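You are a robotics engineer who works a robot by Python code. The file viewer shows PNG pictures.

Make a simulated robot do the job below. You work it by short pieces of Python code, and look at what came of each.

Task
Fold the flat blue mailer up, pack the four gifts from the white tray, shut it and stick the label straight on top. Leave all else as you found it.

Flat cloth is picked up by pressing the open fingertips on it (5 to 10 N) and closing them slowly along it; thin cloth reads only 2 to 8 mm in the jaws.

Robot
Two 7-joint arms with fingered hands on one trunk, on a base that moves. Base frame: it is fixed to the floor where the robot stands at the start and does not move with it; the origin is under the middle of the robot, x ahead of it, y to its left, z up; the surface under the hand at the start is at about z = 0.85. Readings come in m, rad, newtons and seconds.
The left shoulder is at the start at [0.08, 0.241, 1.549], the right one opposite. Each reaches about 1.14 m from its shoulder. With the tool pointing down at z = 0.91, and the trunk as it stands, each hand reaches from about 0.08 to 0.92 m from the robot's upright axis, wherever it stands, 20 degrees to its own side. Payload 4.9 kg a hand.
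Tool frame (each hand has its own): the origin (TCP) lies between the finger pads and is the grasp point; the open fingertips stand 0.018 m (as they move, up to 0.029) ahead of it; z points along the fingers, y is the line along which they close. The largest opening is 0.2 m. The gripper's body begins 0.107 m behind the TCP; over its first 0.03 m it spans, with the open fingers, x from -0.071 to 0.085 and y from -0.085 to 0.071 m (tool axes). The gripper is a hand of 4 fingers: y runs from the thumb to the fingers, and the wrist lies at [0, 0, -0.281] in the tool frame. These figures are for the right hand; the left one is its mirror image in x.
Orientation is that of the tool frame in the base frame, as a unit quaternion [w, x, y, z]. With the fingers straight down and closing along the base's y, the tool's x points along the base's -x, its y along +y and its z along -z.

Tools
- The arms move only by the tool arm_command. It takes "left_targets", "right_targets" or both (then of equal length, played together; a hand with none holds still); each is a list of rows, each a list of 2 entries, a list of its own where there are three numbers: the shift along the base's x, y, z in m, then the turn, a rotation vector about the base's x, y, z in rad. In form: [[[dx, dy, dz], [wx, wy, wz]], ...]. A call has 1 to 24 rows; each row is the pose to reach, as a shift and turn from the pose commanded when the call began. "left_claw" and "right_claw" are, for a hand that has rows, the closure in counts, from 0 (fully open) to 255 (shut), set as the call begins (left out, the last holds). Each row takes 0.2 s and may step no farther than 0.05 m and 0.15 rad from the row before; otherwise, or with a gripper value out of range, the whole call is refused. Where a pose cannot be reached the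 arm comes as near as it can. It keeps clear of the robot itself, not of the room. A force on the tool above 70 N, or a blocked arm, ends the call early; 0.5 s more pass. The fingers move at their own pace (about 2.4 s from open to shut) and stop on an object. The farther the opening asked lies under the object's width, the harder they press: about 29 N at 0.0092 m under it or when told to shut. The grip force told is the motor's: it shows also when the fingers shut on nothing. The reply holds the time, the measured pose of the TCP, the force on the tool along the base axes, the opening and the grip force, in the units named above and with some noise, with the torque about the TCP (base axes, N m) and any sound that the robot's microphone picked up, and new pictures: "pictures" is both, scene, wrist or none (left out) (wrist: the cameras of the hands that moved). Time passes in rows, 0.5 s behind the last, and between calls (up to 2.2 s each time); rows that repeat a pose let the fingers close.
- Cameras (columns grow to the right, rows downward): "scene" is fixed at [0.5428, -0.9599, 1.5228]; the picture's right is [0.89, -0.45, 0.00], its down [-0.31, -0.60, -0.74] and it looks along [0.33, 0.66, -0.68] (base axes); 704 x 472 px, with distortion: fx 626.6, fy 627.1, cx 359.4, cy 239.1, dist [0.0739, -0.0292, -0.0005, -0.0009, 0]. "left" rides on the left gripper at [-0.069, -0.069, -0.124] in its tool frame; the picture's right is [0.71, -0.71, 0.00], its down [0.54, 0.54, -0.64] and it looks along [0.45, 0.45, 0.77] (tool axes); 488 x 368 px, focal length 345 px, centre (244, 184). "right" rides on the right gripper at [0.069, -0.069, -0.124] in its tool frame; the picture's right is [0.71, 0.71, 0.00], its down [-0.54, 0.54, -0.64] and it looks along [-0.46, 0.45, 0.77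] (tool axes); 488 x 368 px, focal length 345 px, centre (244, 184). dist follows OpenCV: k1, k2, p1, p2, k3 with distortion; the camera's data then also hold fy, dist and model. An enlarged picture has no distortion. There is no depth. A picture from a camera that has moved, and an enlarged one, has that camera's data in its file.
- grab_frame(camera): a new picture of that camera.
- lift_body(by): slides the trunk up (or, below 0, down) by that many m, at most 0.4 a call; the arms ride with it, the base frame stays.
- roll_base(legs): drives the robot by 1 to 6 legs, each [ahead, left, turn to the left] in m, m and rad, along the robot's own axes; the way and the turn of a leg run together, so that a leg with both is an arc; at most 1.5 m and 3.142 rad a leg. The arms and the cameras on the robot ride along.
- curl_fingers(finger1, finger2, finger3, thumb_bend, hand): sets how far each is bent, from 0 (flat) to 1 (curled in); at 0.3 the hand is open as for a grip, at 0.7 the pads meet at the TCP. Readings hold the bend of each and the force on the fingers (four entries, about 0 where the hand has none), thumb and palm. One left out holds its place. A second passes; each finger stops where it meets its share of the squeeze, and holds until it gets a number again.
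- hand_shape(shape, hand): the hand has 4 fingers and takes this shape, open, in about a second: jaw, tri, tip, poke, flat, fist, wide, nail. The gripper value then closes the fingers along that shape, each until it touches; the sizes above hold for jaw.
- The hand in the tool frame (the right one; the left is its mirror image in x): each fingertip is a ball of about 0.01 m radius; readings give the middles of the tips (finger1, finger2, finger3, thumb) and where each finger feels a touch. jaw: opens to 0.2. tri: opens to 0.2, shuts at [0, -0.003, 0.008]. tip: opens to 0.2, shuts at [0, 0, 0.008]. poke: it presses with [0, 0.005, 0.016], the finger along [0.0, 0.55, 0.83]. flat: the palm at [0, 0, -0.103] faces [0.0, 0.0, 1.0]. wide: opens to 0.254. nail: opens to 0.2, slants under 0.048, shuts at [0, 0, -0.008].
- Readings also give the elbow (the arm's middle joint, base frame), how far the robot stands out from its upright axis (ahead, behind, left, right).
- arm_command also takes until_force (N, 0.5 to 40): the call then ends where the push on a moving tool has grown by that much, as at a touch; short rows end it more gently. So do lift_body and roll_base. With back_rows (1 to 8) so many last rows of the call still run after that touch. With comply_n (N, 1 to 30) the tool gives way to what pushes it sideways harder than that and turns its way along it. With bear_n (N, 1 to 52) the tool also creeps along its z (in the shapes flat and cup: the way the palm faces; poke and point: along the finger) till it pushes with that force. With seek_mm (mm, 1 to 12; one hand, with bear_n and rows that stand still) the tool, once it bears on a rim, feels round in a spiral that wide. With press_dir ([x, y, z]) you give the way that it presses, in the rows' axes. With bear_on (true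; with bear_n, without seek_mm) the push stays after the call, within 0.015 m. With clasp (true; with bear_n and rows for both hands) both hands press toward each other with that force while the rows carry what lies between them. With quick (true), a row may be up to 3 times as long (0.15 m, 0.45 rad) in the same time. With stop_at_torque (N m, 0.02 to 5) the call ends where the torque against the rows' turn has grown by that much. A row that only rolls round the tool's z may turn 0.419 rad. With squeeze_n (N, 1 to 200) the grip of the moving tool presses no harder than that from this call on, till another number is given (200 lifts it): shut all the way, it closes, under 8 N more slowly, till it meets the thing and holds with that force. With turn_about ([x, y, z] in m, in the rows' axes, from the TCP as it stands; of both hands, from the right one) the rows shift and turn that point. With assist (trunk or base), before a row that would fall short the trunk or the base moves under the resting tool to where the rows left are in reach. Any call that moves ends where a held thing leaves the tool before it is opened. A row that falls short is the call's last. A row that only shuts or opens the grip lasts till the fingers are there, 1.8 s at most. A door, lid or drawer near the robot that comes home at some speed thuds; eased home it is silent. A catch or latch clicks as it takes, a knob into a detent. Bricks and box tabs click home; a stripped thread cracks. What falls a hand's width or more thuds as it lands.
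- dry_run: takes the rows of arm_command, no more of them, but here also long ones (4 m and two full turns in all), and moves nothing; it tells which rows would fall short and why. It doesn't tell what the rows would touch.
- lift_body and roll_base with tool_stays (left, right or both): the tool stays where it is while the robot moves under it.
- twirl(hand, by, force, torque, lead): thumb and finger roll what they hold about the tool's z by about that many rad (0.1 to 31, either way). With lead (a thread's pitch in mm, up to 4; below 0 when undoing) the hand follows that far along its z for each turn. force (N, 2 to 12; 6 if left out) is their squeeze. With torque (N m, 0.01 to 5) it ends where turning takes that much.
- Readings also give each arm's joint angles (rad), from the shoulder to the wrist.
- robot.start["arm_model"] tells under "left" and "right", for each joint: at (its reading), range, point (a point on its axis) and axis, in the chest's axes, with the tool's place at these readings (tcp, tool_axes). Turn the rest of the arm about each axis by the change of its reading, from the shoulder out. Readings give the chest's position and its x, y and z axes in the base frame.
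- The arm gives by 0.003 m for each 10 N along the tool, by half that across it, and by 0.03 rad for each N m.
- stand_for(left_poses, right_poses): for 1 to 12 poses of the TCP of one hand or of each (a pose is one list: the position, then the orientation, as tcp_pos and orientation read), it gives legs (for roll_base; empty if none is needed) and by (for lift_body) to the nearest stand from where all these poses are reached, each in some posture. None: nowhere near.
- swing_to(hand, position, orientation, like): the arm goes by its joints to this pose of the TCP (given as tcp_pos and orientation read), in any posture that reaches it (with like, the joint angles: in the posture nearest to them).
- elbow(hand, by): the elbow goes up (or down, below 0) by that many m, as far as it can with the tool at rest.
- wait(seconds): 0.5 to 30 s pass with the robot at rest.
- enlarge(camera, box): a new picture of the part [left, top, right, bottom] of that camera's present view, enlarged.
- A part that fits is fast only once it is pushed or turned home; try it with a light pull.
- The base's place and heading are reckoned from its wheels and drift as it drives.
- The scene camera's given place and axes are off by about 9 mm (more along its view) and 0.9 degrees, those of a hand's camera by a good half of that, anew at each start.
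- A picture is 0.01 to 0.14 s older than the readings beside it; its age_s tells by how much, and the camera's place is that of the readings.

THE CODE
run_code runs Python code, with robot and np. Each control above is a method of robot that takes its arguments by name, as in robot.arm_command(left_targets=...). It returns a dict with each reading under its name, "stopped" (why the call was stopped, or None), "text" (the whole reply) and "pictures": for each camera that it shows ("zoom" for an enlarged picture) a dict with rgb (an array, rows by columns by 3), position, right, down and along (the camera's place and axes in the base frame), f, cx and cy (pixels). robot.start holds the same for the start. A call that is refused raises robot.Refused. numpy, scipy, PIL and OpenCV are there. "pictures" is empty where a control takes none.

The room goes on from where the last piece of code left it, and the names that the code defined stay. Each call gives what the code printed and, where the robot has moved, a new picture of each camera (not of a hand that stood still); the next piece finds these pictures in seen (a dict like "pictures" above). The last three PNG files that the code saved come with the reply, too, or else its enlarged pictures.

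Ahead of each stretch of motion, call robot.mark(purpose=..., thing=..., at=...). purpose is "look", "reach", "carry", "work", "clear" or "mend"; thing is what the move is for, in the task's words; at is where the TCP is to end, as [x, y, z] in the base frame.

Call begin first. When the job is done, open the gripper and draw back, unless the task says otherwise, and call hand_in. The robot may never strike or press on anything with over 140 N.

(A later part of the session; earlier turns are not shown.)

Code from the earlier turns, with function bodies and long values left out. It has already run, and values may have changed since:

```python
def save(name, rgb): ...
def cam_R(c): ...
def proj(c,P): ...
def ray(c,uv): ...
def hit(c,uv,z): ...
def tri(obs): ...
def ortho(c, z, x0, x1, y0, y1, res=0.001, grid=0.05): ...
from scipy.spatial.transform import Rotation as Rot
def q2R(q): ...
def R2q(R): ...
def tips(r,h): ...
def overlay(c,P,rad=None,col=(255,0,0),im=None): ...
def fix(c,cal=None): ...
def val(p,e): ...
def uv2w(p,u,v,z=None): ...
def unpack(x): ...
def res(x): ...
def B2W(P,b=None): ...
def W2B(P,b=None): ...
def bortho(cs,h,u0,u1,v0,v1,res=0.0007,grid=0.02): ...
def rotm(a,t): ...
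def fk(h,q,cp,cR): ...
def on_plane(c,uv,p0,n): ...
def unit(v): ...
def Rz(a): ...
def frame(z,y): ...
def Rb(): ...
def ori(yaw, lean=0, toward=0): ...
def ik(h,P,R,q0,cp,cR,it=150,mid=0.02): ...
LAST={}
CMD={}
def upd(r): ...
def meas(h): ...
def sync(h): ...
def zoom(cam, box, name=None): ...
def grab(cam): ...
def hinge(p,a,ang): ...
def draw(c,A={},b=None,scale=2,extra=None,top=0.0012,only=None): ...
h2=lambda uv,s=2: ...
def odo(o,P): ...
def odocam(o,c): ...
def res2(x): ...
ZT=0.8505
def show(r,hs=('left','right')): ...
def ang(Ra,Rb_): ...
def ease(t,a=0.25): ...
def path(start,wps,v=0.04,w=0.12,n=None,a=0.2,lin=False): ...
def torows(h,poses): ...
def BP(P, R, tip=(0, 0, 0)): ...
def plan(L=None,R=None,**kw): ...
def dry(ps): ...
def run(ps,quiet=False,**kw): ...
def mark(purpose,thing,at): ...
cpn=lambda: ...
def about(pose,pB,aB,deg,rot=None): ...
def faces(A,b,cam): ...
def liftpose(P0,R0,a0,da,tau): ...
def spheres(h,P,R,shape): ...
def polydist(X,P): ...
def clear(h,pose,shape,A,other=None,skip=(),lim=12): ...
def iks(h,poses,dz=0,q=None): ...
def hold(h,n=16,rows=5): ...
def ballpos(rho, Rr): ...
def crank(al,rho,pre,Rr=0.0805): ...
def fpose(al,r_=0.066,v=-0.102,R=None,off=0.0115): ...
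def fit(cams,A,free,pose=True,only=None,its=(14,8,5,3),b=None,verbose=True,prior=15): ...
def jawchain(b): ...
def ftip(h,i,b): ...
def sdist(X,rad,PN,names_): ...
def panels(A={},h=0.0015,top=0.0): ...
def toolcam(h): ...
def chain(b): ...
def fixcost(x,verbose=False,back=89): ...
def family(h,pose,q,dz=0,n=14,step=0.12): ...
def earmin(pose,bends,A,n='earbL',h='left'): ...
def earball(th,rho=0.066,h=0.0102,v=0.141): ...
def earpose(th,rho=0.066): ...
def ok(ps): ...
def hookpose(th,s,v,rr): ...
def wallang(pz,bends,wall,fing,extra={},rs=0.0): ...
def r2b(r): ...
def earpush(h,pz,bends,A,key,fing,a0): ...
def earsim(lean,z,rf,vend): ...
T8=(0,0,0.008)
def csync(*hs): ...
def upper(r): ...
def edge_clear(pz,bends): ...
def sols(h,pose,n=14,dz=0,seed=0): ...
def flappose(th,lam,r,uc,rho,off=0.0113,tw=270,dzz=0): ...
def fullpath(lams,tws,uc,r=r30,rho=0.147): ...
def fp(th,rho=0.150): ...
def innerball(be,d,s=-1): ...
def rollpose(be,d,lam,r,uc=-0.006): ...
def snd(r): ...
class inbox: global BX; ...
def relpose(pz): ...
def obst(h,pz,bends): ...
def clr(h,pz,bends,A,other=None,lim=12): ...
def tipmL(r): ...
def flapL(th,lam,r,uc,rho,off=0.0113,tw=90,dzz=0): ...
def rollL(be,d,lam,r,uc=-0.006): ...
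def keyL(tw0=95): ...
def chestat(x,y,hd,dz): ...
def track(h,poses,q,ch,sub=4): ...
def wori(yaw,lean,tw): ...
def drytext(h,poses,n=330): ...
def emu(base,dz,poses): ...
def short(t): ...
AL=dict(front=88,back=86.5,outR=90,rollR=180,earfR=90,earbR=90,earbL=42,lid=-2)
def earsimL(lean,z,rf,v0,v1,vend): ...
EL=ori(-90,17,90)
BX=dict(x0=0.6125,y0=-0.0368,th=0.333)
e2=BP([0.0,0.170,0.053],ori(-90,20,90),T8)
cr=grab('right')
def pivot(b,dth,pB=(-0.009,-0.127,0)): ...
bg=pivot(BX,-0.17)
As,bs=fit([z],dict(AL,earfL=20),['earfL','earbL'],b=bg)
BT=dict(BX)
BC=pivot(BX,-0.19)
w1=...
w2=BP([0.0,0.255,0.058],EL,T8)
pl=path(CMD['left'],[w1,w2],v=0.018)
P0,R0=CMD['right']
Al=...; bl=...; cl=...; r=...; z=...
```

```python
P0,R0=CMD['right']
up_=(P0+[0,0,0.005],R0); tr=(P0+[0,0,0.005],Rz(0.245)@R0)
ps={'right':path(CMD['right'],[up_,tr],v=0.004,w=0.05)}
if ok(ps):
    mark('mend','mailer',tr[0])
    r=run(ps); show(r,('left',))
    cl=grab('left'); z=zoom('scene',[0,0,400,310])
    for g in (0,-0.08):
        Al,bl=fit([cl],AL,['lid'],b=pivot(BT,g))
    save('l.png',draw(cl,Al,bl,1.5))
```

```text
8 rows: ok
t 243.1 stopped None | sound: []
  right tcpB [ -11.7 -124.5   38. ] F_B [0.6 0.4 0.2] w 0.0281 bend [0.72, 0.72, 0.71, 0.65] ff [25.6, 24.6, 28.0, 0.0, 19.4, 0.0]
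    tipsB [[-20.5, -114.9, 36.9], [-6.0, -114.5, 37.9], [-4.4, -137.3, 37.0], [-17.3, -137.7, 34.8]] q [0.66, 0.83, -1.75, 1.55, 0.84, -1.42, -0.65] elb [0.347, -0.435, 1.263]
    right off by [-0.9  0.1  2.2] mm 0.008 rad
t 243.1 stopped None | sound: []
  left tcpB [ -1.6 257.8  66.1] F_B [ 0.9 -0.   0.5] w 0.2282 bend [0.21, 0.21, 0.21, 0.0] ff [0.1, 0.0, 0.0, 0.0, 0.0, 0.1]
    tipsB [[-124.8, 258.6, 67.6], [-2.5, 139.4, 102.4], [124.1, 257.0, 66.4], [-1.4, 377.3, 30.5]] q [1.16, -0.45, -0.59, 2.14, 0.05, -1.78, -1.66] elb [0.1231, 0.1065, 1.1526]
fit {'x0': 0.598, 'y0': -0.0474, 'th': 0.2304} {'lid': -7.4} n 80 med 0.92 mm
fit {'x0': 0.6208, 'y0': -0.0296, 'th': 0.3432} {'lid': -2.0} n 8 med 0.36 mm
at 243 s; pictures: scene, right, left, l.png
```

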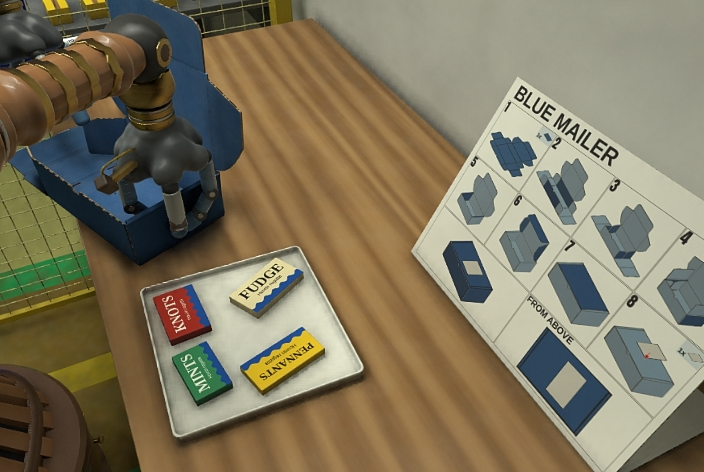

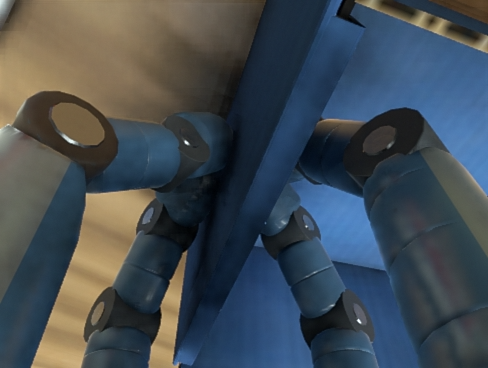

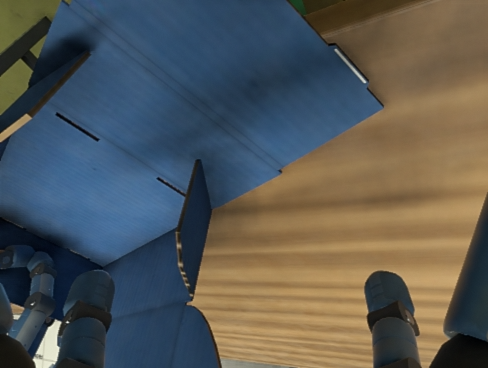

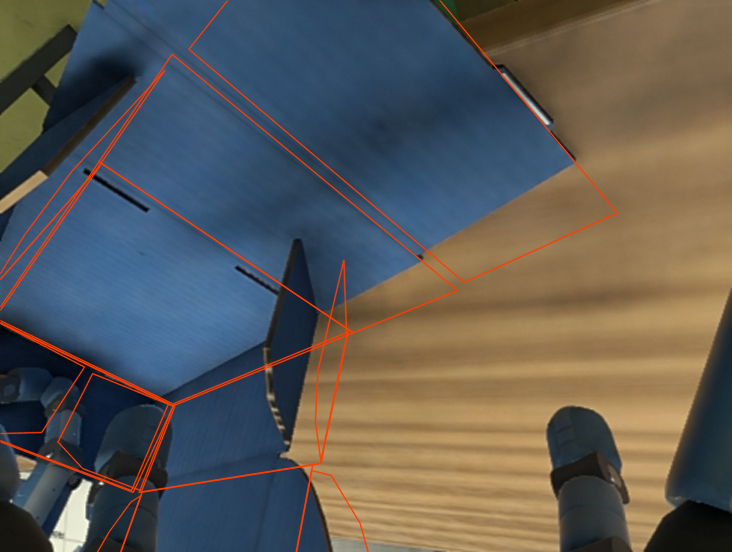

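```python
P0,R0=CMD['right']
mark('work','mailer',P0-[0,0,0.005])
r=upd(robot.arm_command(right_targets=torows('right',[(P0+[0,0,-0.007],R0)]*7),bear_n=32,bear_on=True,press_dir=[0,0,-1])); show(r,('right',)); snd(r)
cl=grab('left')
for g in (0.05,0.09):
    Al,bl=fit([cl],dict(AL,earfL=8),['lid'],b=pivot(BT,g))
save('l.png',draw(cl,Al,bl,1.5)); print(W2B(tips(LAST,'right'),bl).mean(0)*1e3)
```

```text
t 244.6 stopped None | sound: []
  right tcpB [ -11.3 -124.5   35.2] F_B [-6.9  0.2 31.6] w 0.0286 bend [0.72, 0.72, 0.72, 0.65] ff [29.5, 30.5, 34.8, 0.1, 0.0, 0.0]
    tipsB [[-20.2, -115.0, 34.1], [-5.7, -114.5, 35.1], [-3.9, -137.3, 34.2], [-17.2, -137.2, 32.6]] q [0.65, 0.82, -1.75, 1.53, 0.84, -1.41, -0.66] elb [0.3483, -0.4316, 1.2614]
sound: []
fit {'x0': 0.6006, 'y0': -0.0395, 'th': 0.3825} {'lid': -1.5} n 60 med 0.79 mm
fit {'x0': 0.6005, 'y0': -0.0394, 'th': 0.3822} {'lid': -1.4} n 59 med 0.68 mm
[  -5.8164 -127.3405   34.0037]
at 245 s; pictures: scene, l.png
```

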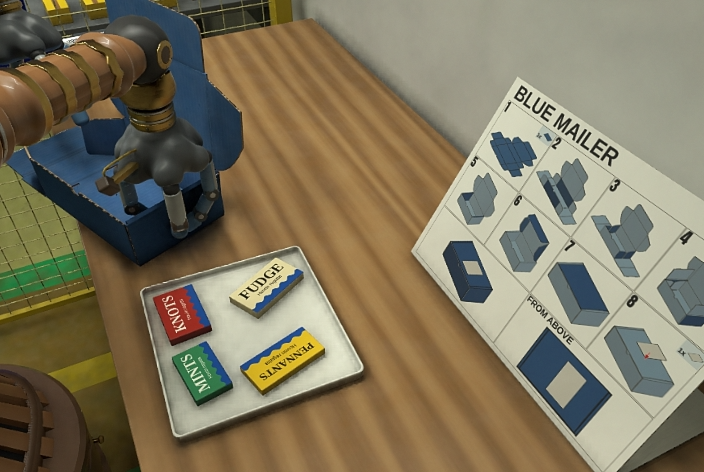

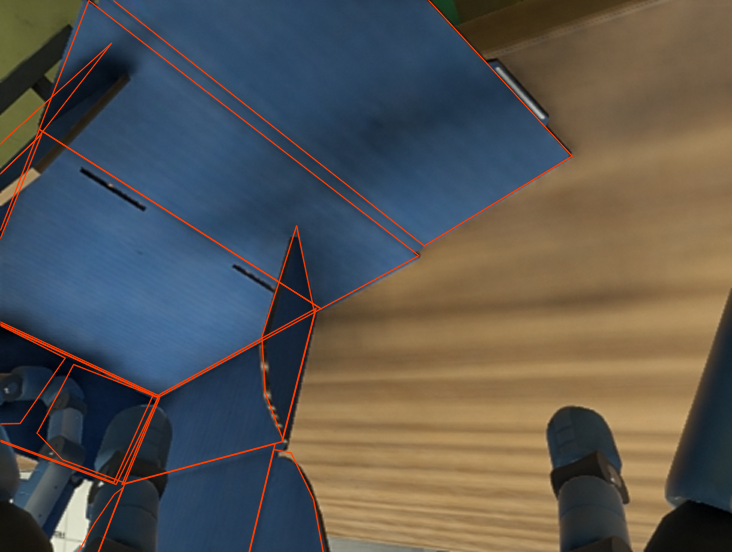

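```python
BX=dict(bl)
e1=BP([0.0,0.181,0.054],EL,T8)
pa=path(CMD['left'],[e1],v=0.02)
for pz in pa: print(clr('left',pz,[0.2]*4,dict(AL,earfL=15),lim=8),end=' ')
if ok({'left':pa}):
    mark('work','left ears of the mailer',e1[0])
    r=run({'left':pa},left_claw=25,quiet=True)
    r=run({'left':[e1]*2},left_claw=204)
    if max(r['left_bend'])-min(r['left_bend'])>0.06 or r['left_grip_width']>0.058: r=run({'left':[e1]*2},left_claw=204)
    show(r,('right',))
    cl=grab('left'); save('l.png',draw(cl,dict(AL,earfL=51,earbL=51),BX,1.5,extra=tips(r,'left')))
```

```text
['f4.2-table 19'] ['f4.2-table 18'] ['f4.2-table 17'] ['f4.2-table 17'] ['f4.2-table 16'] 5 rows: ok
t 250.7 stopped None | sound: []
  left tcpB [ -2.1 184.2  62.1] F_B [0.  0.5 0. ] w 0.0497 bend [0.56, 0.6, 0.56, 0.6] ff [0.7, 0.0, 0.2, 0.0, 0.1, 0.1]
    tipsB [[-43.9, 182.2, 49.9], [-2.9, 149.1, 63.7], [41.9, 180.6, 52.1], [-2.1, 215.6, 44.3]] q [1.14, -0.52, -0.71, 2.12, -0.04, -1.68, -1.5] elb [0.1062, 0.0816, 1.1683]
    left off by [-2.1  0.9  0.4] mm 0.009 rad
t 250.7 stopped None | sound: []
  right tcpB [  -5.1 -125.9   35.1] F_B [-4.4  0.9 30.1] w 0.0286 bend [0.72, 0.72, 0.72, 0.65] ff [29.5, 30.4, 34.7, 0.0, 0.0, 0.0]
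    tipsB [[-13.5, -116.0, 34.0], [1.0, -116.1, 35.0], [1.7, -139.0, 34.1], [-11.6, -138.2, 32.5]] q [0.65, 0.82, -1.75, 1.53, 0.84, -1.41, -0.66] elb [0.3468, -0.4314, 1.2625]
at 251 s; pictures: scene, left, l.png
```

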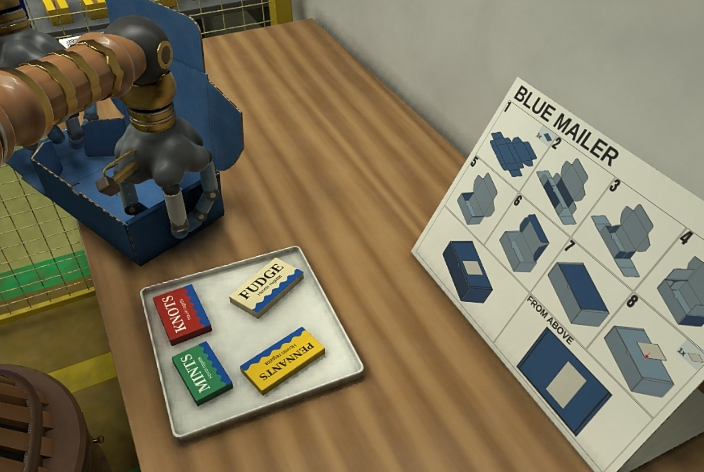

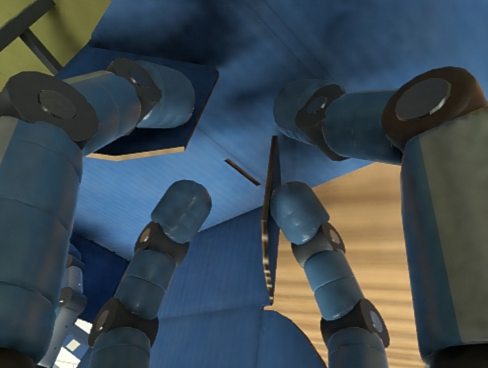

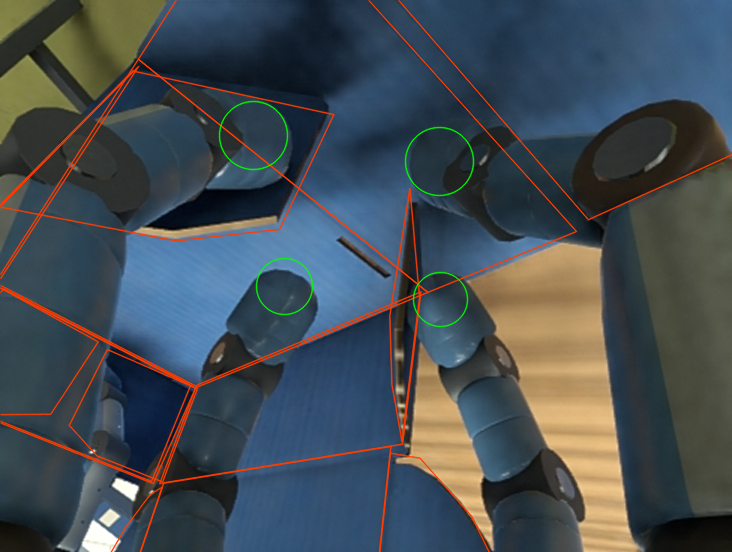

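```python
e2=BP([0.001,0.160,0.053],ori(-90,21,90),T8); e3=BP([0.002,0.1065,0.053],ori(-90,25,90),T8)
p3=path(CMD['left'],[e2,e3],v=0.010)
if ok({'left':p3}):
    r=run({'left':p3},until_force=7); print(r.get('left_touch')); show(r,('right',))
    cl=grab('left'); save('l.png',draw(cl,dict(AL,earfL=131,earbL=130),BX,1.5,extra=tips(r,'left')))
```

```text
10 rows: ok
t 254.6 stopped None | sound: []
  left tcpB [  1.8 110.6  61.2] F_B [ 0.   3.3 -0.1] w 0.0501 bend [0.6, 0.6, 0.6, 0.6] ff [1.5, 0.1, 1.4, 0.1, 0.1, 0.1]
    tipsB [[-33.7, 107.1, 53.8], [2.0, 75.2, 68.5], [37.0, 107.6, 53.4], [1.8, 139.2, 39.2]] q [1.18, -0.53, -0.8, 2.05, 0.06, -1.6, -1.46] elb [0.1113, 0.0693, 1.1726]
    left off by [-0.2  0.7  0.9] mm 0.006 rad
[[-0.0623, 0.0067, -0.0071], None, [0.0629, 0.0059, -0.006], None]
t 254.6 stopped None | sound: []
  right tcpB [  -5.1 -126.3   35. ] F_B [-4.3  0.4 29.5] w 0.0286 bend [0.72, 0.72, 0.72, 0.65] ff [29.2, 30.6, 34.4, 0.0, 25.6, 0.0]
    tipsB [[-13.5, -116.4, 33.9], [1.0, -116.5, 34.9], [1.7, -139.4, 34.0], [-11.6, -138.7, 32.4]] q [0.65, 0.82, -1.75, 1.53, 0.84, -1.41, -0.67] elb [0.3487, -0.4312, 1.2602]
at 255 s; pictures: scene, left, l.png
```

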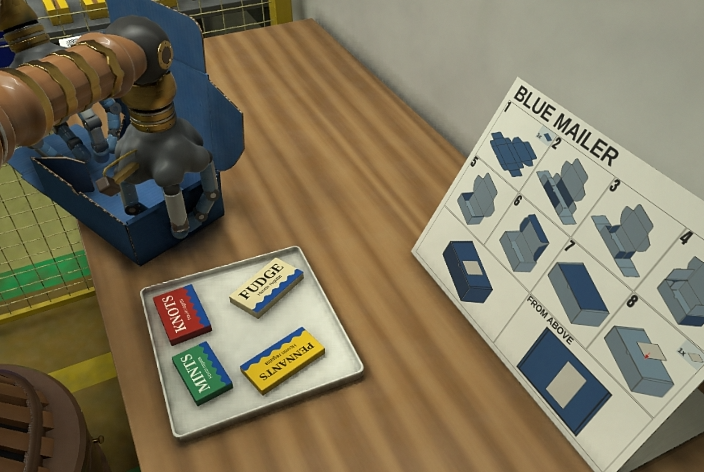

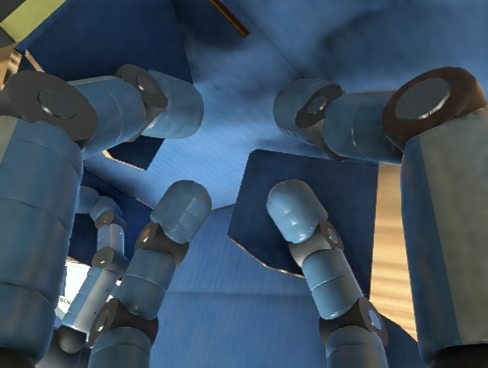

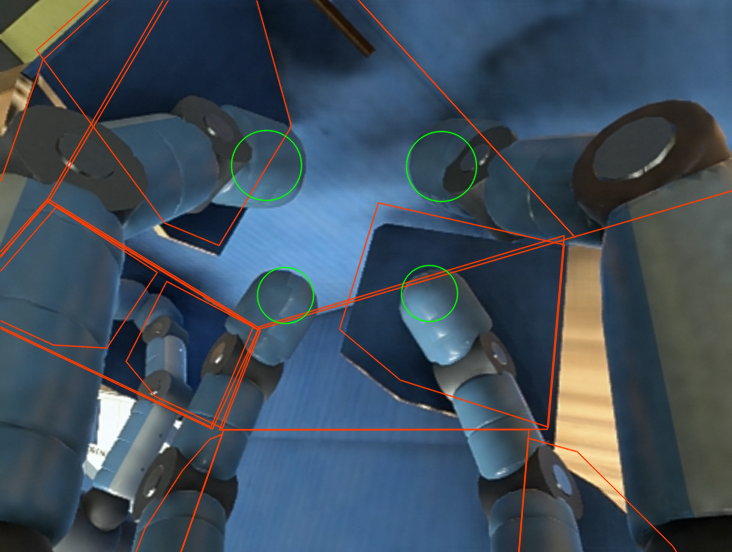

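```python
AN=dict(AL,earfL=67,earbL=67); twL=97; ucL=-0.048; rL=0.035; bL=[r2b(rL)]*4
w0=BP([0,0.215,0.057],ori(-88,20,92),T8)
w1=BP([-0.032,0.320,0.057],Rz(np.radians(twL-90))@ori(-58,48,90),T8)
w2=flapL(0,85,rL,ucL-0.008,0.206,tw=twL,dzz=-0.020)
w3=flapL(0,85,rL,ucL,0.151,tw=twL,dzz=-0.024)
pa=path(CMD['left'],[w0],v=0.022); pb=path(w0,[w1,w2,w3],v=[0.035,0.03,0.014],w=0.12)
for i,pz in enumerate(pb): print(i,clr('left',pz,bL,AN,lim=12),end=' | ')
print(); print((W2B(np.array([w3[0]+w3[1]@ftip('left',i,bL[0]) for i in range(4)]))*1e3).round())
print(len(pa),len(pb),short(drytext('left',pa[-1:]+pb)))
rE=0.046; bE=[r2b(rE)]*4; tipmR=lambda r:(np.array([r,0,0.008])+np.array([0,r,0.008]))/2
RE=ori(45,22,270)
def earhold(v,z): return BP([-0.002,v,z],RE,tipmR(rE))
csync('right'); P0,R0=CMD['right']
wr=[(P0+[0,0,0.014],R0),BP([-0.006,-0.122,0.112],ori(50,4,270),T8),BP([-0.008,0.0,0.125],ori(45,16,270),T8),earhold(0.165,0.112),earhold(0.172,0.062),earhold(0.150,0.045),earhold(0.124,0.040)]
for pz in wr[1:]: print(clr('right',pz,bE,AN,other=('left',w3,bL),lim=14))
print((W2B(np.array([wr[-1][0]+wr[-1][1]@ftip('right',i,bE[0]) for i in range(4)]))*1e3).round(), earpush('right',wr[-1],bE,AN,'earfL','f1',90))
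```

```text
0 [] | 1 [] | 2 [] | 3 [] | 4 [] | 5 [] | 6 [] | 7 [] | 8 [] | 9 [] | 10 [] | 11 [] | 12 [] | 13 [] | 14 [] | 15 [] | 16 [] | 17 ['f2.1-table 30'] | 18 ['f2.1-table 23'] | 19 ['f2.1-inL 11', 'f2.1-table 19'] | 20 ['f2.1-inL 10', 'f2.1-table 18'] | 
[[-73. 279. -34.]
 [-23. 285. -34.]
 [-24. 289. -83.]
 [-73. 283. -83.]]
7 21 ok
['hands f1.2-f1.2 381']
['hands f1.2-f1.2 281']
['hands f1.2-f1.2 169']
['f4.0-front 13', 'f1.2-earfL 10', 'f2.2-earbL 8', 'hands f1.2-f1.2 129', 'f3.2-table 28']
['f3.2-base 8', 'f4.0-front 12', 'f1.2-earfL -10', 'f2.2-earbL -11', 'hands f1.2-f1.2 136', 'f3.2-table 11']
['f3.2-base 3', 'f4.0-front 12', 'f1.1-earfL 3', 'f2.1-earbL 6', 'hands f1.2-f1.2 156', 'f3.2-table 6']
[[-35. 124.  40.]
 [ 31. 124.  40.]
 [ 31.  64.  16.]
 [-35.  64.  16.]] (np.float64(116.0), np.int64(6))
at 255 s; pictures: scene
```

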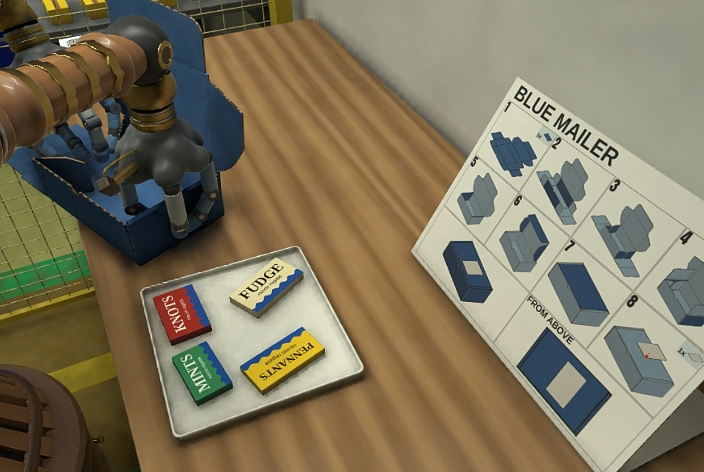

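```python
w0=BP([0.002,0.205,0.058],ori(-86,26,92),T8)
RP_=ori(-48,40,93); low=(np.array([rL,0,0.008])+np.array([0,-rL,0.008]))/2
wp=BP([0.036,0.272,0.016],RP_,low)
pa=path(CMD['left'],[w0,BP([0.030,0.268,0.034],ori(-55,38,93),low),wp],v=[0.024,0.024,0.012])
for pz in pa[5:]: print(clr('left',pz,bL,AN,lim=10),end=' | ')
print((W2B(np.array([wp[0]+wp[1]@ftip('left',i,bL[0]) for i in range(4)]))*1e3).round())
if ok({'left':pa}):
    mark('reach','left side flap of the mailer',wp[0])
    r=run({'left':pa})
    r=upd(robot.arm_command(left_targets=torows('left',[(wp[0]-[0,0,0.004],wp[1])]*4),bear_n=12,bear_on=True,press_dir=[0,0,-1])); show(r)
    cl=grab('left'); Al,bl=fit([cl],AN,['earfL','earbL'],pose=False); save('l.png',draw(cl,AN,BX,1.5,extra=tips(r,'left')))
```

```text
['f2.2-earbL 10'] | [] | ['f4.2-table 29'] | ['f4.2-table 26'] | ['f4.2-table 23'] | ['f4.2-table 20'] | ['f4.2-inL 9', 'f4.2-table 12'] | ['f4.2-inL 3', 'f4.2-table 6'] | ['f4.2-inL 1', 'f4.2-table 4'] | [[  8. 235.  46.]
 [ 57. 233.  49.]
 [ 61. 271.  18.]
 [ 11. 273.  14.]]
14 rows: ok
t 257.7 stopped None | sound: []
  left tcpB [ 33.8 257.2  39.3] F_B [-0.7 -0.1  0.8] w 0.0501 bend [0.6, 0.6, 0.6, 0.6] ff [0.0, 0.0, 0.0, 0.0, 0.4, 0.0]
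    tipsB [[7.4, 232.3, 46.6], [57.5, 232.2, 50.4], [61.3, 269.7, 19.6], [10.7, 271.8, 15.7]] q [1.48, -0.47, -0.51, 1.96, 0.44, -1.79, -1.2] elb [0.1665, 0.0842, 1.1579]
    left off by [-0.4 -1.   1.4] mm 0.005 rad
t 259.0 stopped None | sound: []
  left tcpB [ 33.5 258.4  33.4] F_B [-3.8  0.3 14.9] w 0.0504 bend [0.6, 0.6, 0.6, 0.6] ff [0.1, 0.0, 0.2, 0.0, 14.6, 0.1]
    tipsB [[7.3, 233.5, 40.9], [57.4, 233.5, 44.3], [60.8, 271.0, 12.6], [13.2, 272.4, 12.9]] q [1.47, -0.47, -0.51, 1.95, 0.44, -1.78, -1.2] elb [0.1711, 0.0873, 1.1547]
  right tcpB [  -5.  -125.9   34.8] F_B [-3.3  0.7 31.9] w 0.0286 bend [0.72, 0.72, 0.72, 0.65] ff [29.0, 30.5, 34.2, 0.0, 26.5, 0.1]
    tipsB [[-13.4, -116.0, 33.7], [1.1, -116.1, 34.7], [1.8, -139.0, 33.8], [-11.5, -138.3, 32.2]] q [0.65, 0.82, -1.75, 1.52, 0.84, -1.41, -0.67] elb [0.3454, -0.4321, 1.2588]
fit {'x0': 0.6005, 'y0': -0.0394, 'th': 0.3822} {'earfL': 67.0, 'earbL': 61.0} n 19 med 1.74 mm
at 259 s; pictures: scene, left, l.png
```

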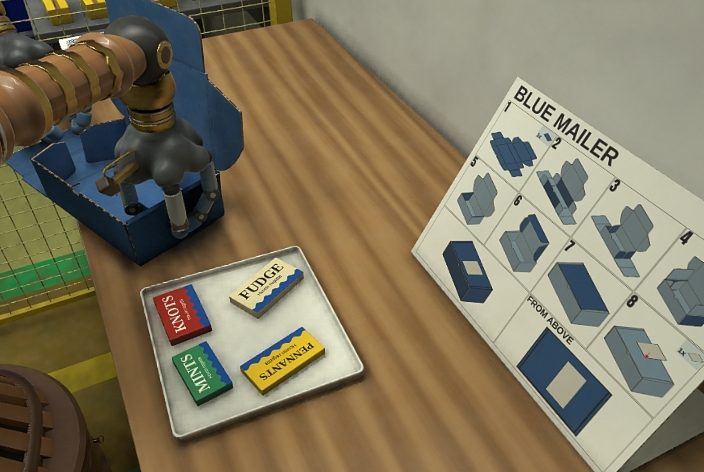

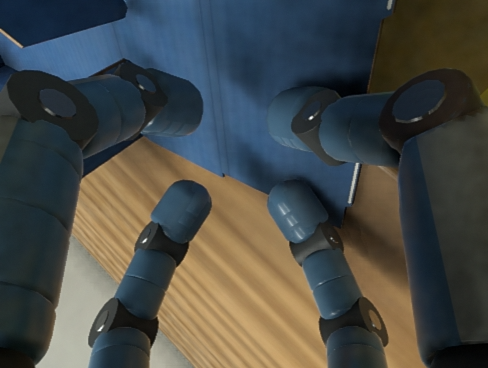

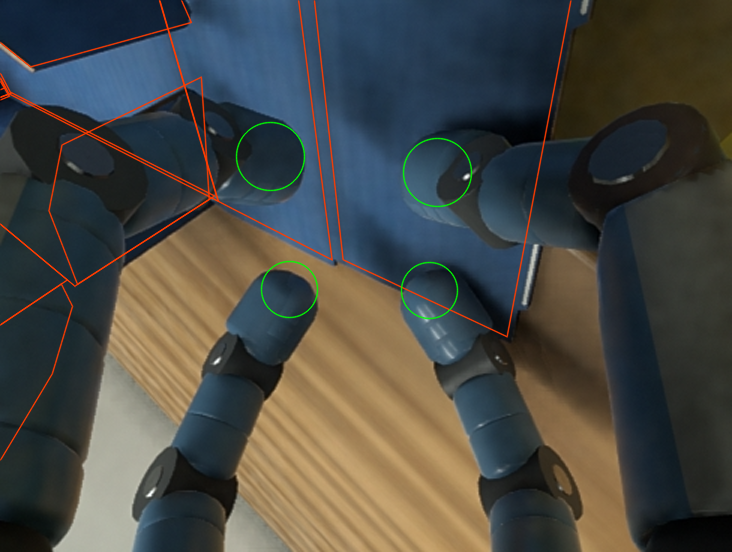

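```python
csync('right'); P0,R0=CMD['right']; Pm,Rm=meas('right')
a0=(Pm+[0,0,0.001],R0)
wr=[BP([-0.006,-0.125,0.080],ori(52,2,270),T8),BP([-0.007,-0.105,0.118],ori(46,6,270),T8),BP([-0.008,0.010,0.122],ori(45,17,270),T8),earhold(0.160,0.112),earhold(0.174,0.066)]
pr=path(a0,wr,v=[0.02,0.025,0.035,0.035,0.018])
for i,pz in enumerate(pr):
    x=clr('right',pz,[r2b(min(rE,0.025+0.008*i))]*4,AN,other=('left',meas('left'),bL),lim=9); print(i,x,end=' | ')
print()
if ok({'right':[a0]+pr}):
    mark('clear','right side wall of the mailer',wr[1][0])
    r=run({'right':[a0]*2},right_claw=212,quiet=True); snd(r); print(r['right_grip_width'],r['right_finger forces'])
    mark('reach','left ears of the mailer',wr[-1][0])
    r=run({'right':pr},right_claw=183); snd(r); show(r,('left',))
    cr=grab('right'); save('r.png',draw(cr,AN,BX,1.5,extra=tips(r,'right'))); zoom('scene',[0,90,260,280],'z.png')
```

```text
0 ['f1.2-earfR 2', 'f3.2-earbR -1', 'f3.2-outR -5', 'f1.2-inR -1', 'hands f2.0-f2.2 285', 'f3.2-table 20'] | 1 ['f1.2-earfR 6', 'f3.2-earbR 4', 'f3.2-outR -0', 'f1.2-inR 3', 'hands f2.0-f2.2 281', 'f3.2-table 27'] | 2 ['f3.2-outR 5', 'f1.2-inR 9', 'hands f2.0-f2.1 280'] | 3 ['hands f2.0-f2.1 283'] | 4 ['hands f2.0-f2.1 291'] | 5 ['hands f2.1-f2.1 292'] | 6 ['hands f2.1-f2.1 277'] | 7 ['hands f2.1-f2.1 248'] | 8 ['hands f2.2-f2.1 214'] | 9 ['hands f2.2-f2.1 181'] | 10 ['hands f1.2-f1.1 143'] | 11 ['hands f1.2-f1.1 105'] | 12 ['hands f1.2-f1.1 76'] | 13 ['hands f1.2-f1.1 65'] | 14 ['hands f1.2-f1.1 56'] | 15 ['hands f1.2-f1.1 51'] | 16 ['hands f2.2-f2.2 50'] | 17 ['hands f2.2-f2.2 49'] | 
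19 rows: ok
sound: []
0.0425 [0.0, 0.0, 0.0, 0.0, 0.0, 0.1]
t 264.0 stopped None | sound: []
  right tcpB [ -1.8 142.2  61.9] F_B [-1.  -0.9  0. ] w 0.0719 bend [0.56, 0.56, 0.56, 0.56] ff [0.1, 0.0, 0.0, 0.1, 0.0, 0.0]
    tipsB [[-34.1, 174.8, 66.4], [30.1, 175.2, 66.3], [29.5, 116.9, 42.5], [-33.6, 115.5, 41.7]] q [0.45, 0.58, -1.58, 1.61, 0.91, -1.39, -0.24] elb [0.3254, -0.3303, 1.1948]
    right off by [0.2 1.4 0.7] mm 0.005 rad
sound: []
t 264.0 stopped None | sound: []
  left tcpB [ 35.6 256.8  37.2] F_B [-0.6 -1.8 11. ] w 0.0517 bend [0.6, 0.6, 0.6, 0.59] ff [0.0, 0.0, 0.0, 0.0, 10.6, 0.1]
    tipsB [[9.3, 231.9, 44.7], [59.4, 231.8, 48.2], [62.9, 269.3, 16.4], [13.8, 270.7, 15.1]] q [1.47, -0.47, -0.5, 1.96, 0.44, -1.79, -1.2] elb [0.1707, 0.0898, 1.1559]
at 264 s; pictures: scene, right, r.png, z.png
```

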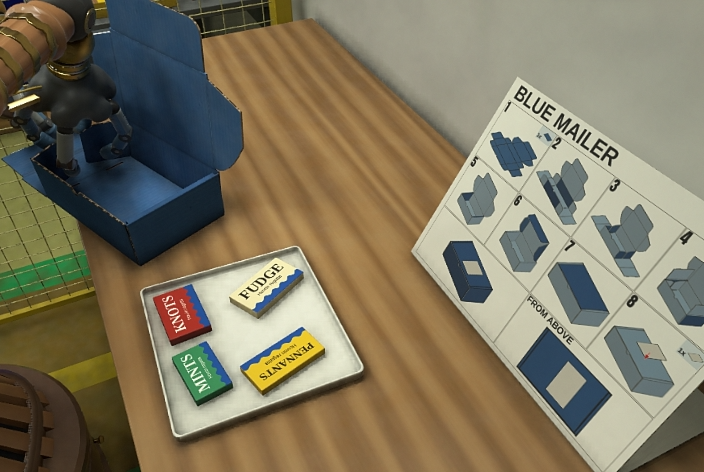

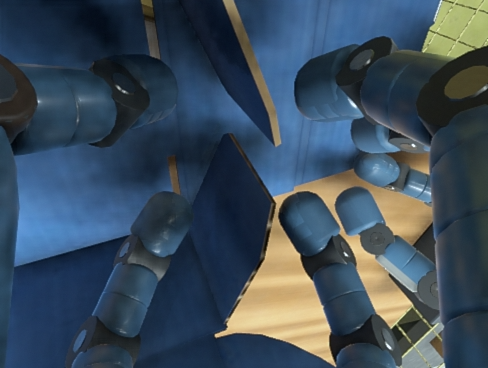

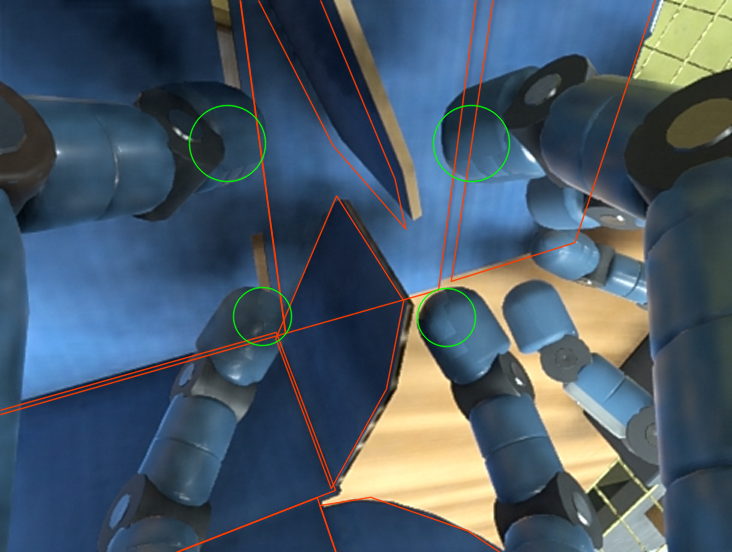

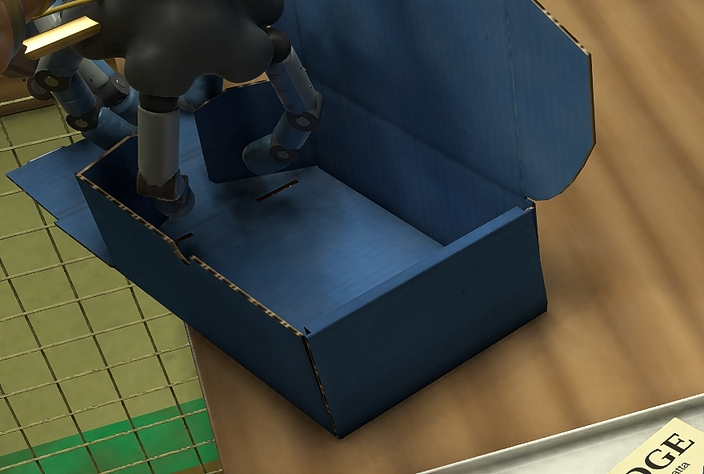

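```python
wr=[earhold(0.155,0.048),earhold(0.125,0.040)]
ps=plan(R=wr,v=0.012)
if ok(ps):
    mark('work','left ears of the mailer',wr[-1][0])
    r=run(ps)
    r=upd(robot.arm_command(right_targets=torows('right',[(wr[-1][0]-[0,0,0.005],wr[-1][1])]*5),bear_n=16,bear_on=True,press_dir=[0,0,-1])); show(r); print(r.get('right_touch'))
    cr=grab('right'); save('r.png',draw(cr,dict(AN,earfL=113,earbL=113),BX,1.5,extra=tips(r,'right')))
```

```text
6 rows: ok
t 265.7 stopped None | sound: []
  right tcpB [-2.7 91.2 35.9] F_B [-0.4  1.8  1.5] w 0.0719 bend [0.55, 0.56, 0.56, 0.56] ff [1.3, 0.6, 0.0, 0.0, 0.1, 0.0]
    tipsB [[-34.9, 123.8, 40.4], [29.6, 124.2, 41.3], [28.6, 65.8, 16.5], [-34.6, 64.5, 15.7]] q [0.53, 0.59, -1.61, 1.55, 0.94, -1.36, -0.35] elb [0.3153, -0.352, 1.1964]
    right off by [-0.7 -0.7  0.7] mm 0.004 rad
t 267.4 stopped None | sound: []
  left tcpB [ 35.1 259.   35.9] F_B [ 0.  -0.8 13.1] w 0.0498 bend [0.6, 0.6, 0.6, 0.6] ff [0.0, 0.1, 0.1, 0.0, 13.2, 0.0]
    tipsB [[8.8, 234.1, 43.4], [58.9, 234.1, 46.8], [62.3, 271.5, 15.1], [12.6, 273.0, 14.4]] q [1.47, -0.47, -0.5, 1.96, 0.44, -1.79, -1.2] elb [0.1707, 0.0898, 1.1559]
  right tcpB [-3.4 90.6 32.2] F_B [-2.5  0.5 16.2] w 0.0709 bend [0.56, 0.56, 0.56, 0.56] ff [1.0, 0.8, 2.6, 0.0, 12.8, 0.0]
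    tipsB [[-35.2, 122.6, 37.0], [28.3, 123.1, 35.2], [26.9, 64.7, 13.0], [-35.1, 64.3, 14.1]] q [0.52, 0.59, -1.6, 1.54, 0.93, -1.36, -0.35] elb [0.3196, -0.3458, 1.1974]
[[0.068, -0.0085, -0.032], [-0.0095, 0.0683, -0.0353], [-0.0432, -0.005, 0.02], [-0.0053, -0.046, 0.0177]]
at 267 s; pictures: scene, right, r.png
```

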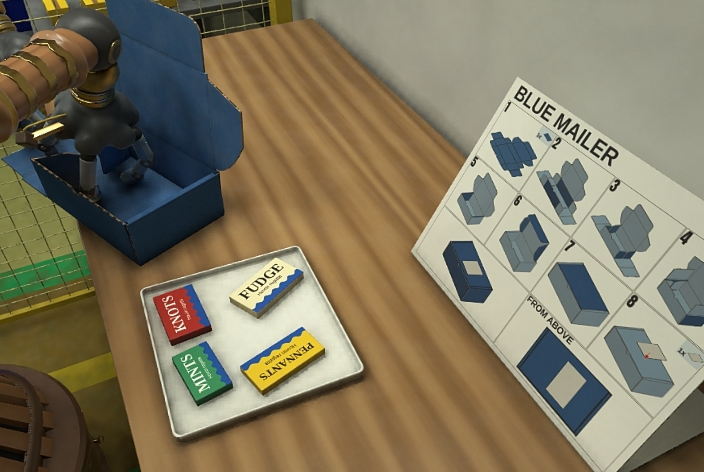

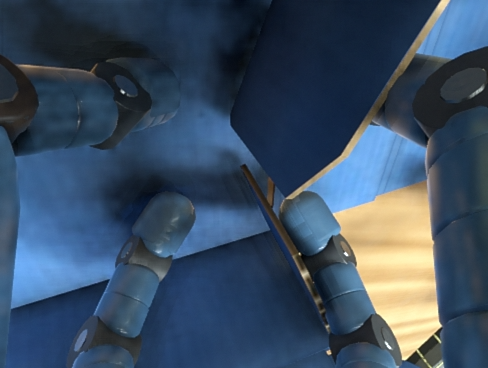

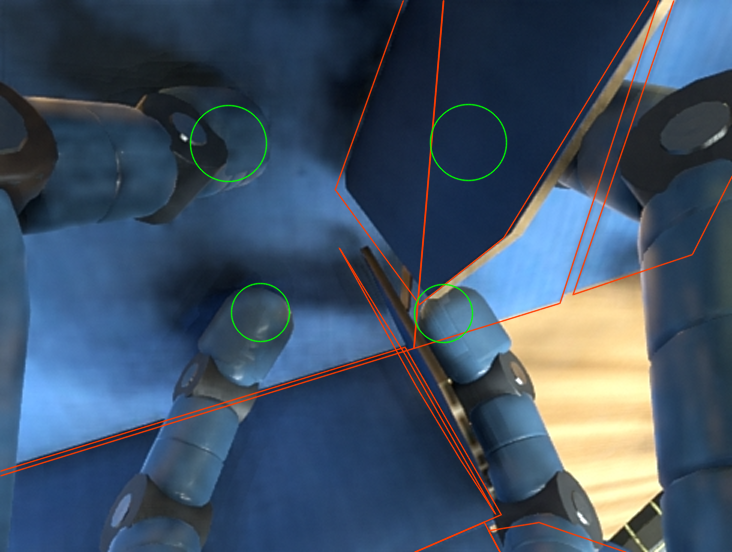

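```python
AH=dict(AN,earfL=111,earbL=111)
csync('left'); P0,R0=CMD['left']; R0=wp[1] if ang(R0,wp[1])<1e-6 else R0
w1=BP([-0.030,0.325,0.052],Rz(np.radians(twL-90))@ori(-47,55,90),T8)
pb=path(CMD['left'],[(P0+[0,0,0.018],R0),w1,w2,w3],v=[0.015,0.03,0.03,0.014],w=0.12)
for i,pz in enumerate(pb): print(i,clr('left',pz,bL,AH,lim=12),end=' | ')
def fL_(th,rho=0.149):
    T=(-2.5,20,35,50,70,90)
    return flapL(th,np.interp(th,T,(85,72,60,48,36,24)),rL,np.interp(th,T,(ucL,ucL,ucL,ucL*0.85,ucL*0.55,-0.012)),rho,tw=np.interp(th,T,(97,97,96,94,92,90)))
up=[fL_(t) for t in(-2.5,9,20,35,50,65,78)]
print()
for t,pz in zip((0,9,20,35,50,65,78),up): print(t,clr('left',pz,bL,dict(AH,outL=t),other=('right',meas('right'),bE),lim=12))
print(short(drytext('left',pb[1::2]+up)))
```

```text
0 ['f4.2-inL -2', 'f4.2-table 1'] | 1 ['f4.2-inL 6', 'f4.2-table 9'] | 2 ['f4.2-table 17'] | 3 ['f4.2-table 20'] | 4 ['f3.2-table 23'] | 5 [] | 6 [] | 7 [] | 8 [] | 9 [] | 10 [] | 11 [] | 12 [] | 13 [] | 14 ['f2.1-table 25'] | 15 ['f1.1-inL 11', 'f2.1-table 20'] | 16 ['f2.1-inL 10', 'f2.1-table 18'] | 
0 ['f2.1-inL -5', 'hands f1.2-f1.2 146', 'f2.1-table 17']
9 ['f2.2-inL -8', 'hands f1.2-f1.2 139', 'f2.2-table 23']
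20 ['f2.2-inL -6', 'hands f1.2-f1.1 130', 'f3.1-table 25']
35 ['f1.2-inL -6', 'hands f1.2-f1.1 112']
50 ['f1.2-inL -9', 'hands f1.2-f1.0 88']
65 ['f1.2-inL -7', 'hands f1.2-f1.0 62']
78 ['f1.2-inL -4', 'hands f1.2-f1.0 43']
ok
at 267 s; pictures: scene
```

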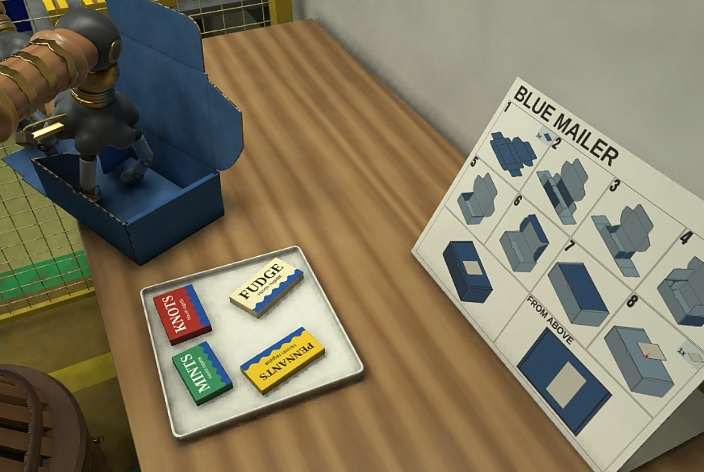

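```python
def csync(*hs,fitR=False):
    r=robot.dry_run(**{h+'_targets':[[[0,0,0],[0,0,0]]] for h in hs})
    for h in hs:
        k=[k for k in r if k.startswith(h+' fingertips')][0]; X=np.array(r[k]); T=np.array(LAST[h+'_fingertips'])
        R=Rot.align_vectors(X-X.mean(0),T-T.mean(0))[0].as_matrix() if fitR else CMD[h][1]
        CMD[h]=((X-T@R.T).mean(0),R)
CMD['left']=(CMD['left'][0],wp[1]); csync('left'); P0,R0=CMD['left']
pb=path(CMD['left'],[(P0+[0,0,0.018],R0),w1,w2,w3],v=[0.015,0.03,0.03,0.014],w=0.12)
if ok({'left':pb}):
    mark('reach','left side wall of the mailer',w3[0])
    r=run({'left':pb},pictures='wrist'); save('l0.png',r['pictures']['left']['rgb'])
    e=np.linalg.norm(meas('left')[0]-w3[0])
    pu=path(w3,up,v=0.018,w=0.10)
    if e<0.004 and max(r['left_finger forces'])<0.8 and ok({'left':pu}):
        mark('work','left side wall of the mailer',up[-1][0])
        r=run({'left':pu}); show(r,('right',)); snd(r)
        cr=grab('right'); save('r.png',cr['rgb']); zoom('scene',[0,0,260,280],'z.png')
```

```text
17 rows: ok
t 271.3 stopped None | sound: []
  left tcpB [-48.3 293.8 -58.7] F_B [ 0.  -0.2  0.7] w 0.0507 bend [0.6, 0.6, 0.6, 0.6] ff [0.2, 0.0, 0.1, 0.0, 0.0, 0.0]
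    tipsB [[-71.7, 279.2, -34.2], [-22.1, 286.6, -34.9], [-22.1, 290.5, -83.9], [-72.9, 285.1, -85.5]] q [1.06, -0.2, 0.13, 1.03, 1.19, -1.88, -1.61] elb [0.1625, 0.2207, 1.1225]
    left off by [ 1.   1.8 -0.7] mm 0.003 rad
17 rows: ok
t 275.2 stopped None | sound: []
  left tcpB [-21.2 197.7 137.7] F_B [-0.4  0.5 -0.2] w 0.0505 bend [0.6, 0.6, 0.6, 0.6] ff [0.8, 0.0, 0.0, 0.0, 0.0, 0.0]
    tipsB [[-45.1, 171.4, 144.8], [4.8, 171.9, 144.4], [4.1, 214.6, 117.4], [-47.1, 215.6, 117.4]] q [1.22, -0.61, -0.58, 2.31, 0.23, -1.85, -0.85] elb [0.1001, 0.0469, 1.1819]
    left off by [-0.  -0.7 -1. ] mm 0.008 rad
t 275.2 stopped None | sound: []
  right tcpB [-2.5 89.4 33. ] F_B [-0.4  1.4 16.2] w 0.0705 bend [0.56, 0.56, 0.56, 0.56] ff [1.1, 0.8, 2.6, 0.0, 12.5, 0.0]
    tipsB [[-35.0, 122.5, 37.6], [29.3, 122.2, 37.2], [28.7, 62.2, 13.3], [-34.5, 62.4, 14.4]] q [0.52, 0.59, -1.6, 1.54, 0.94, -1.36, -0.35] elb [0.3196, -0.348, 1.202]
sound: []
at 275 s; pictures: scene, left, l0.png, r.png, z.png
```

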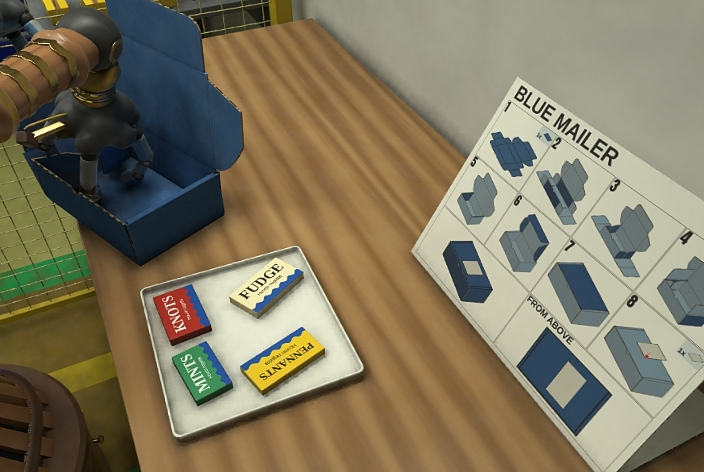

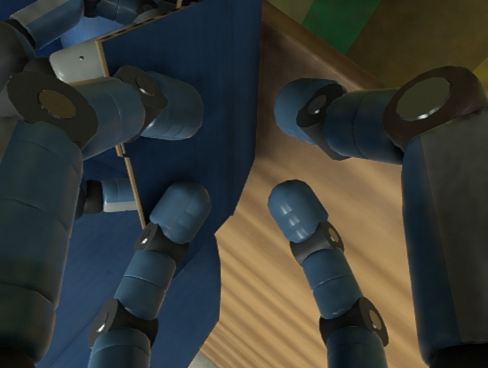

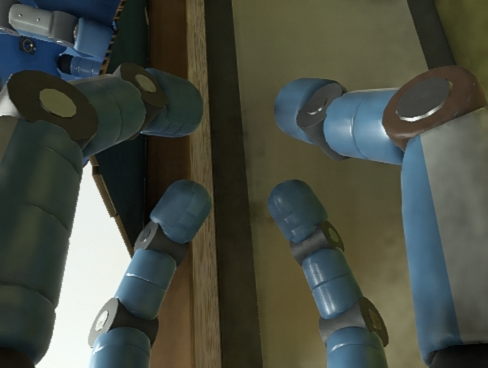

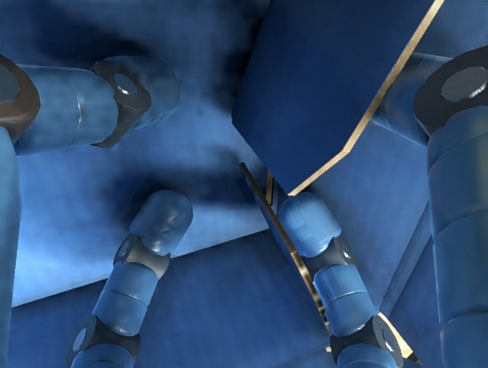

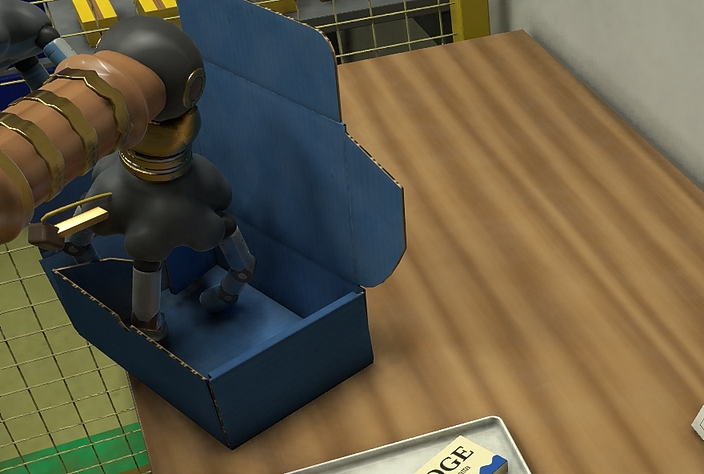

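```python
bk=[fL_(65,0.143),fL_(50,0.138)]
pl=path(CMD['left'],bk,v=0.02,w=0.1)
CMD['right']=(CMD['right'][0],RE if False else Rb()@RE); csync('right'); P0,R0=CMD['right']; print(W2B(P0)*1e3)
rH=0.025; lowR=lambda r:(np.array([-r,0,0.008])+np.array([0,-r,0.008]))/2
RHo=ori(45,15,270); HR=BP([-0.002,-0.055,0.016],RHo,lowR(rH))
w_=[(P0+Rb()@np.array([0,0.019,0.012]),R0),earhold(0.144,0.075),earhold(0.135,0.104),earhold(0.07,0.104),BP([-0.002,-0.050,0.040],RHo,lowR(rH)),HR]
pr1=[w_[0]]+path(w_[0],w_[1:3],v=0.028,a=0); pr2=path(w_[2],w_[3:],v=[0.03,0.03,0.012])
for pz in pr1: print(clr('right',pz,bE,dict(AN,earfL=88,earbL=88,outL=52),other=('left',bk[-1],bL),lim=8))
for i,pz in enumerate(pr2): print(clr('right',pz,[r2b(max(rH,rE-0.007*i))]*4,dict(AN,earfL=88,earbL=88,outL=52),lim=8),end=' ')
if ok({'left':pl}) and ok({'right':pr1+pr2}):
    mark('work','left side wall of the mailer',bk[-1][0])
    r=run({'left':pl})
    mark('reach','base of the mailer',HR[0])
    r=run({'right':pr1},quiet=True)
    r=run({'right':pr2},right_claw=225,quiet=True)
    r=upd(robot.arm_command(right_targets=torows('right',[(HR[0]-[0,0,0.006],HR[1])]*5),bear_n=22,bear_on=True,press_dir=[0,0,-1])); show(r); snd(r)
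    cr=grab('right'); cl=grab('left'); z=zoom('scene',[0,0,400,310])
    save('r.png',draw(cr,dict(AN,earfL=88,earbL=88,outL=52),BX,1.5)); save('l.png',draw(cl,dict(AN,earfL=88,earbL=88,outL=52),BX,1.5)); save('z.png',draw(z,dict(AN,earfL=88,earbL=88,outL=52),BX,1.3))
```

```text
[-2.6465 90.8107 27.5979]
['f3.2-base 7', 'f1.1-earfL 1', 'f2.1-earbL 1', 'f1.2-outL 5', 'hands f1.1-f1.2 62', 'f3.2-table 10']
['f1.2-earfL 4', 'f2.2-earbL 4', 'hands f1.1-f1.2 62']
['f1.2-earfL 3', 'f2.2-earbL 3', 'hands f1.1-f1.2 65']
['hands f1.2-f1.2 76']
[] [] [] [] [] [] ['f3.2-table 18'] ['f3.2-base 6', 'f3.2-table 9'] ['f3.2-base 3', 'f3.2-table 6'] 5 rows: ok
13 rows: ok
t 276.7 stopped None | sound: []
  left tcpB [-42.3 251.4  86.8] F_B [ 0.4  0.8 -1. ] w 0.0514 bend [0.6, 0.6, 0.6, 0.6] ff [0.4, 0.1, 0.0, 0.1, 0.0, 0.1]
    tipsB [[-65.2, 228.7, 100.5], [-15.1, 230.2, 100.9], [-17.4, 263.1, 62.7], [-68.5, 261.2, 62.0]] q [1.34, -0.61, -0.28, 2.12, 0.63, -1.87, -1.13] elb [0.1166, 0.0489, 1.186]
    left off by [0.1 0.6 0.1] mm 0.004 rad
t 282.0 stopped None | sound: []
  left tcpB [-42.7 249.9  86.2] F_B [ 0.6  0.7 -1.1] w 0.0509 bend [0.6, 0.6, 0.6, 0.6] ff [0.4, 0.0, 0.1, 0.0, 0.0, 0.1]
    tipsB [[-65.6, 225.5, 98.8], [-15.5, 228.6, 100.2], [-17.9, 261.6, 62.1], [-69.0, 259.7, 61.4]] q [1.34, -0.61, -0.28, 2.12, 0.62, -1.87, -1.13] elb [0.1155, 0.0475, 1.1816]
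  right tcpB [ -1.9 -42.6  24.5] F_B [-3.3 -1.4 20.6] w 0.0309 bend [0.64, 0.64, 0.65, 0.64] ff [0.0, 0.1, 3.7, 0.1, 18.5, 0.0]
    tipsB [[-18.7, -24.4, 21.2], [15.4, -23.1, 20.9], [14.0, -56.2, 13.6], [-17.1, -56.2, 14.8]] q [0.65, 0.66, -1.63, 1.5, 0.91, -1.4, -0.48] elb [0.3158, -0.3956, 1.2182]
sound: []
at 282 s; pictures: scene, right, left, r.png, l.png, z.png
```

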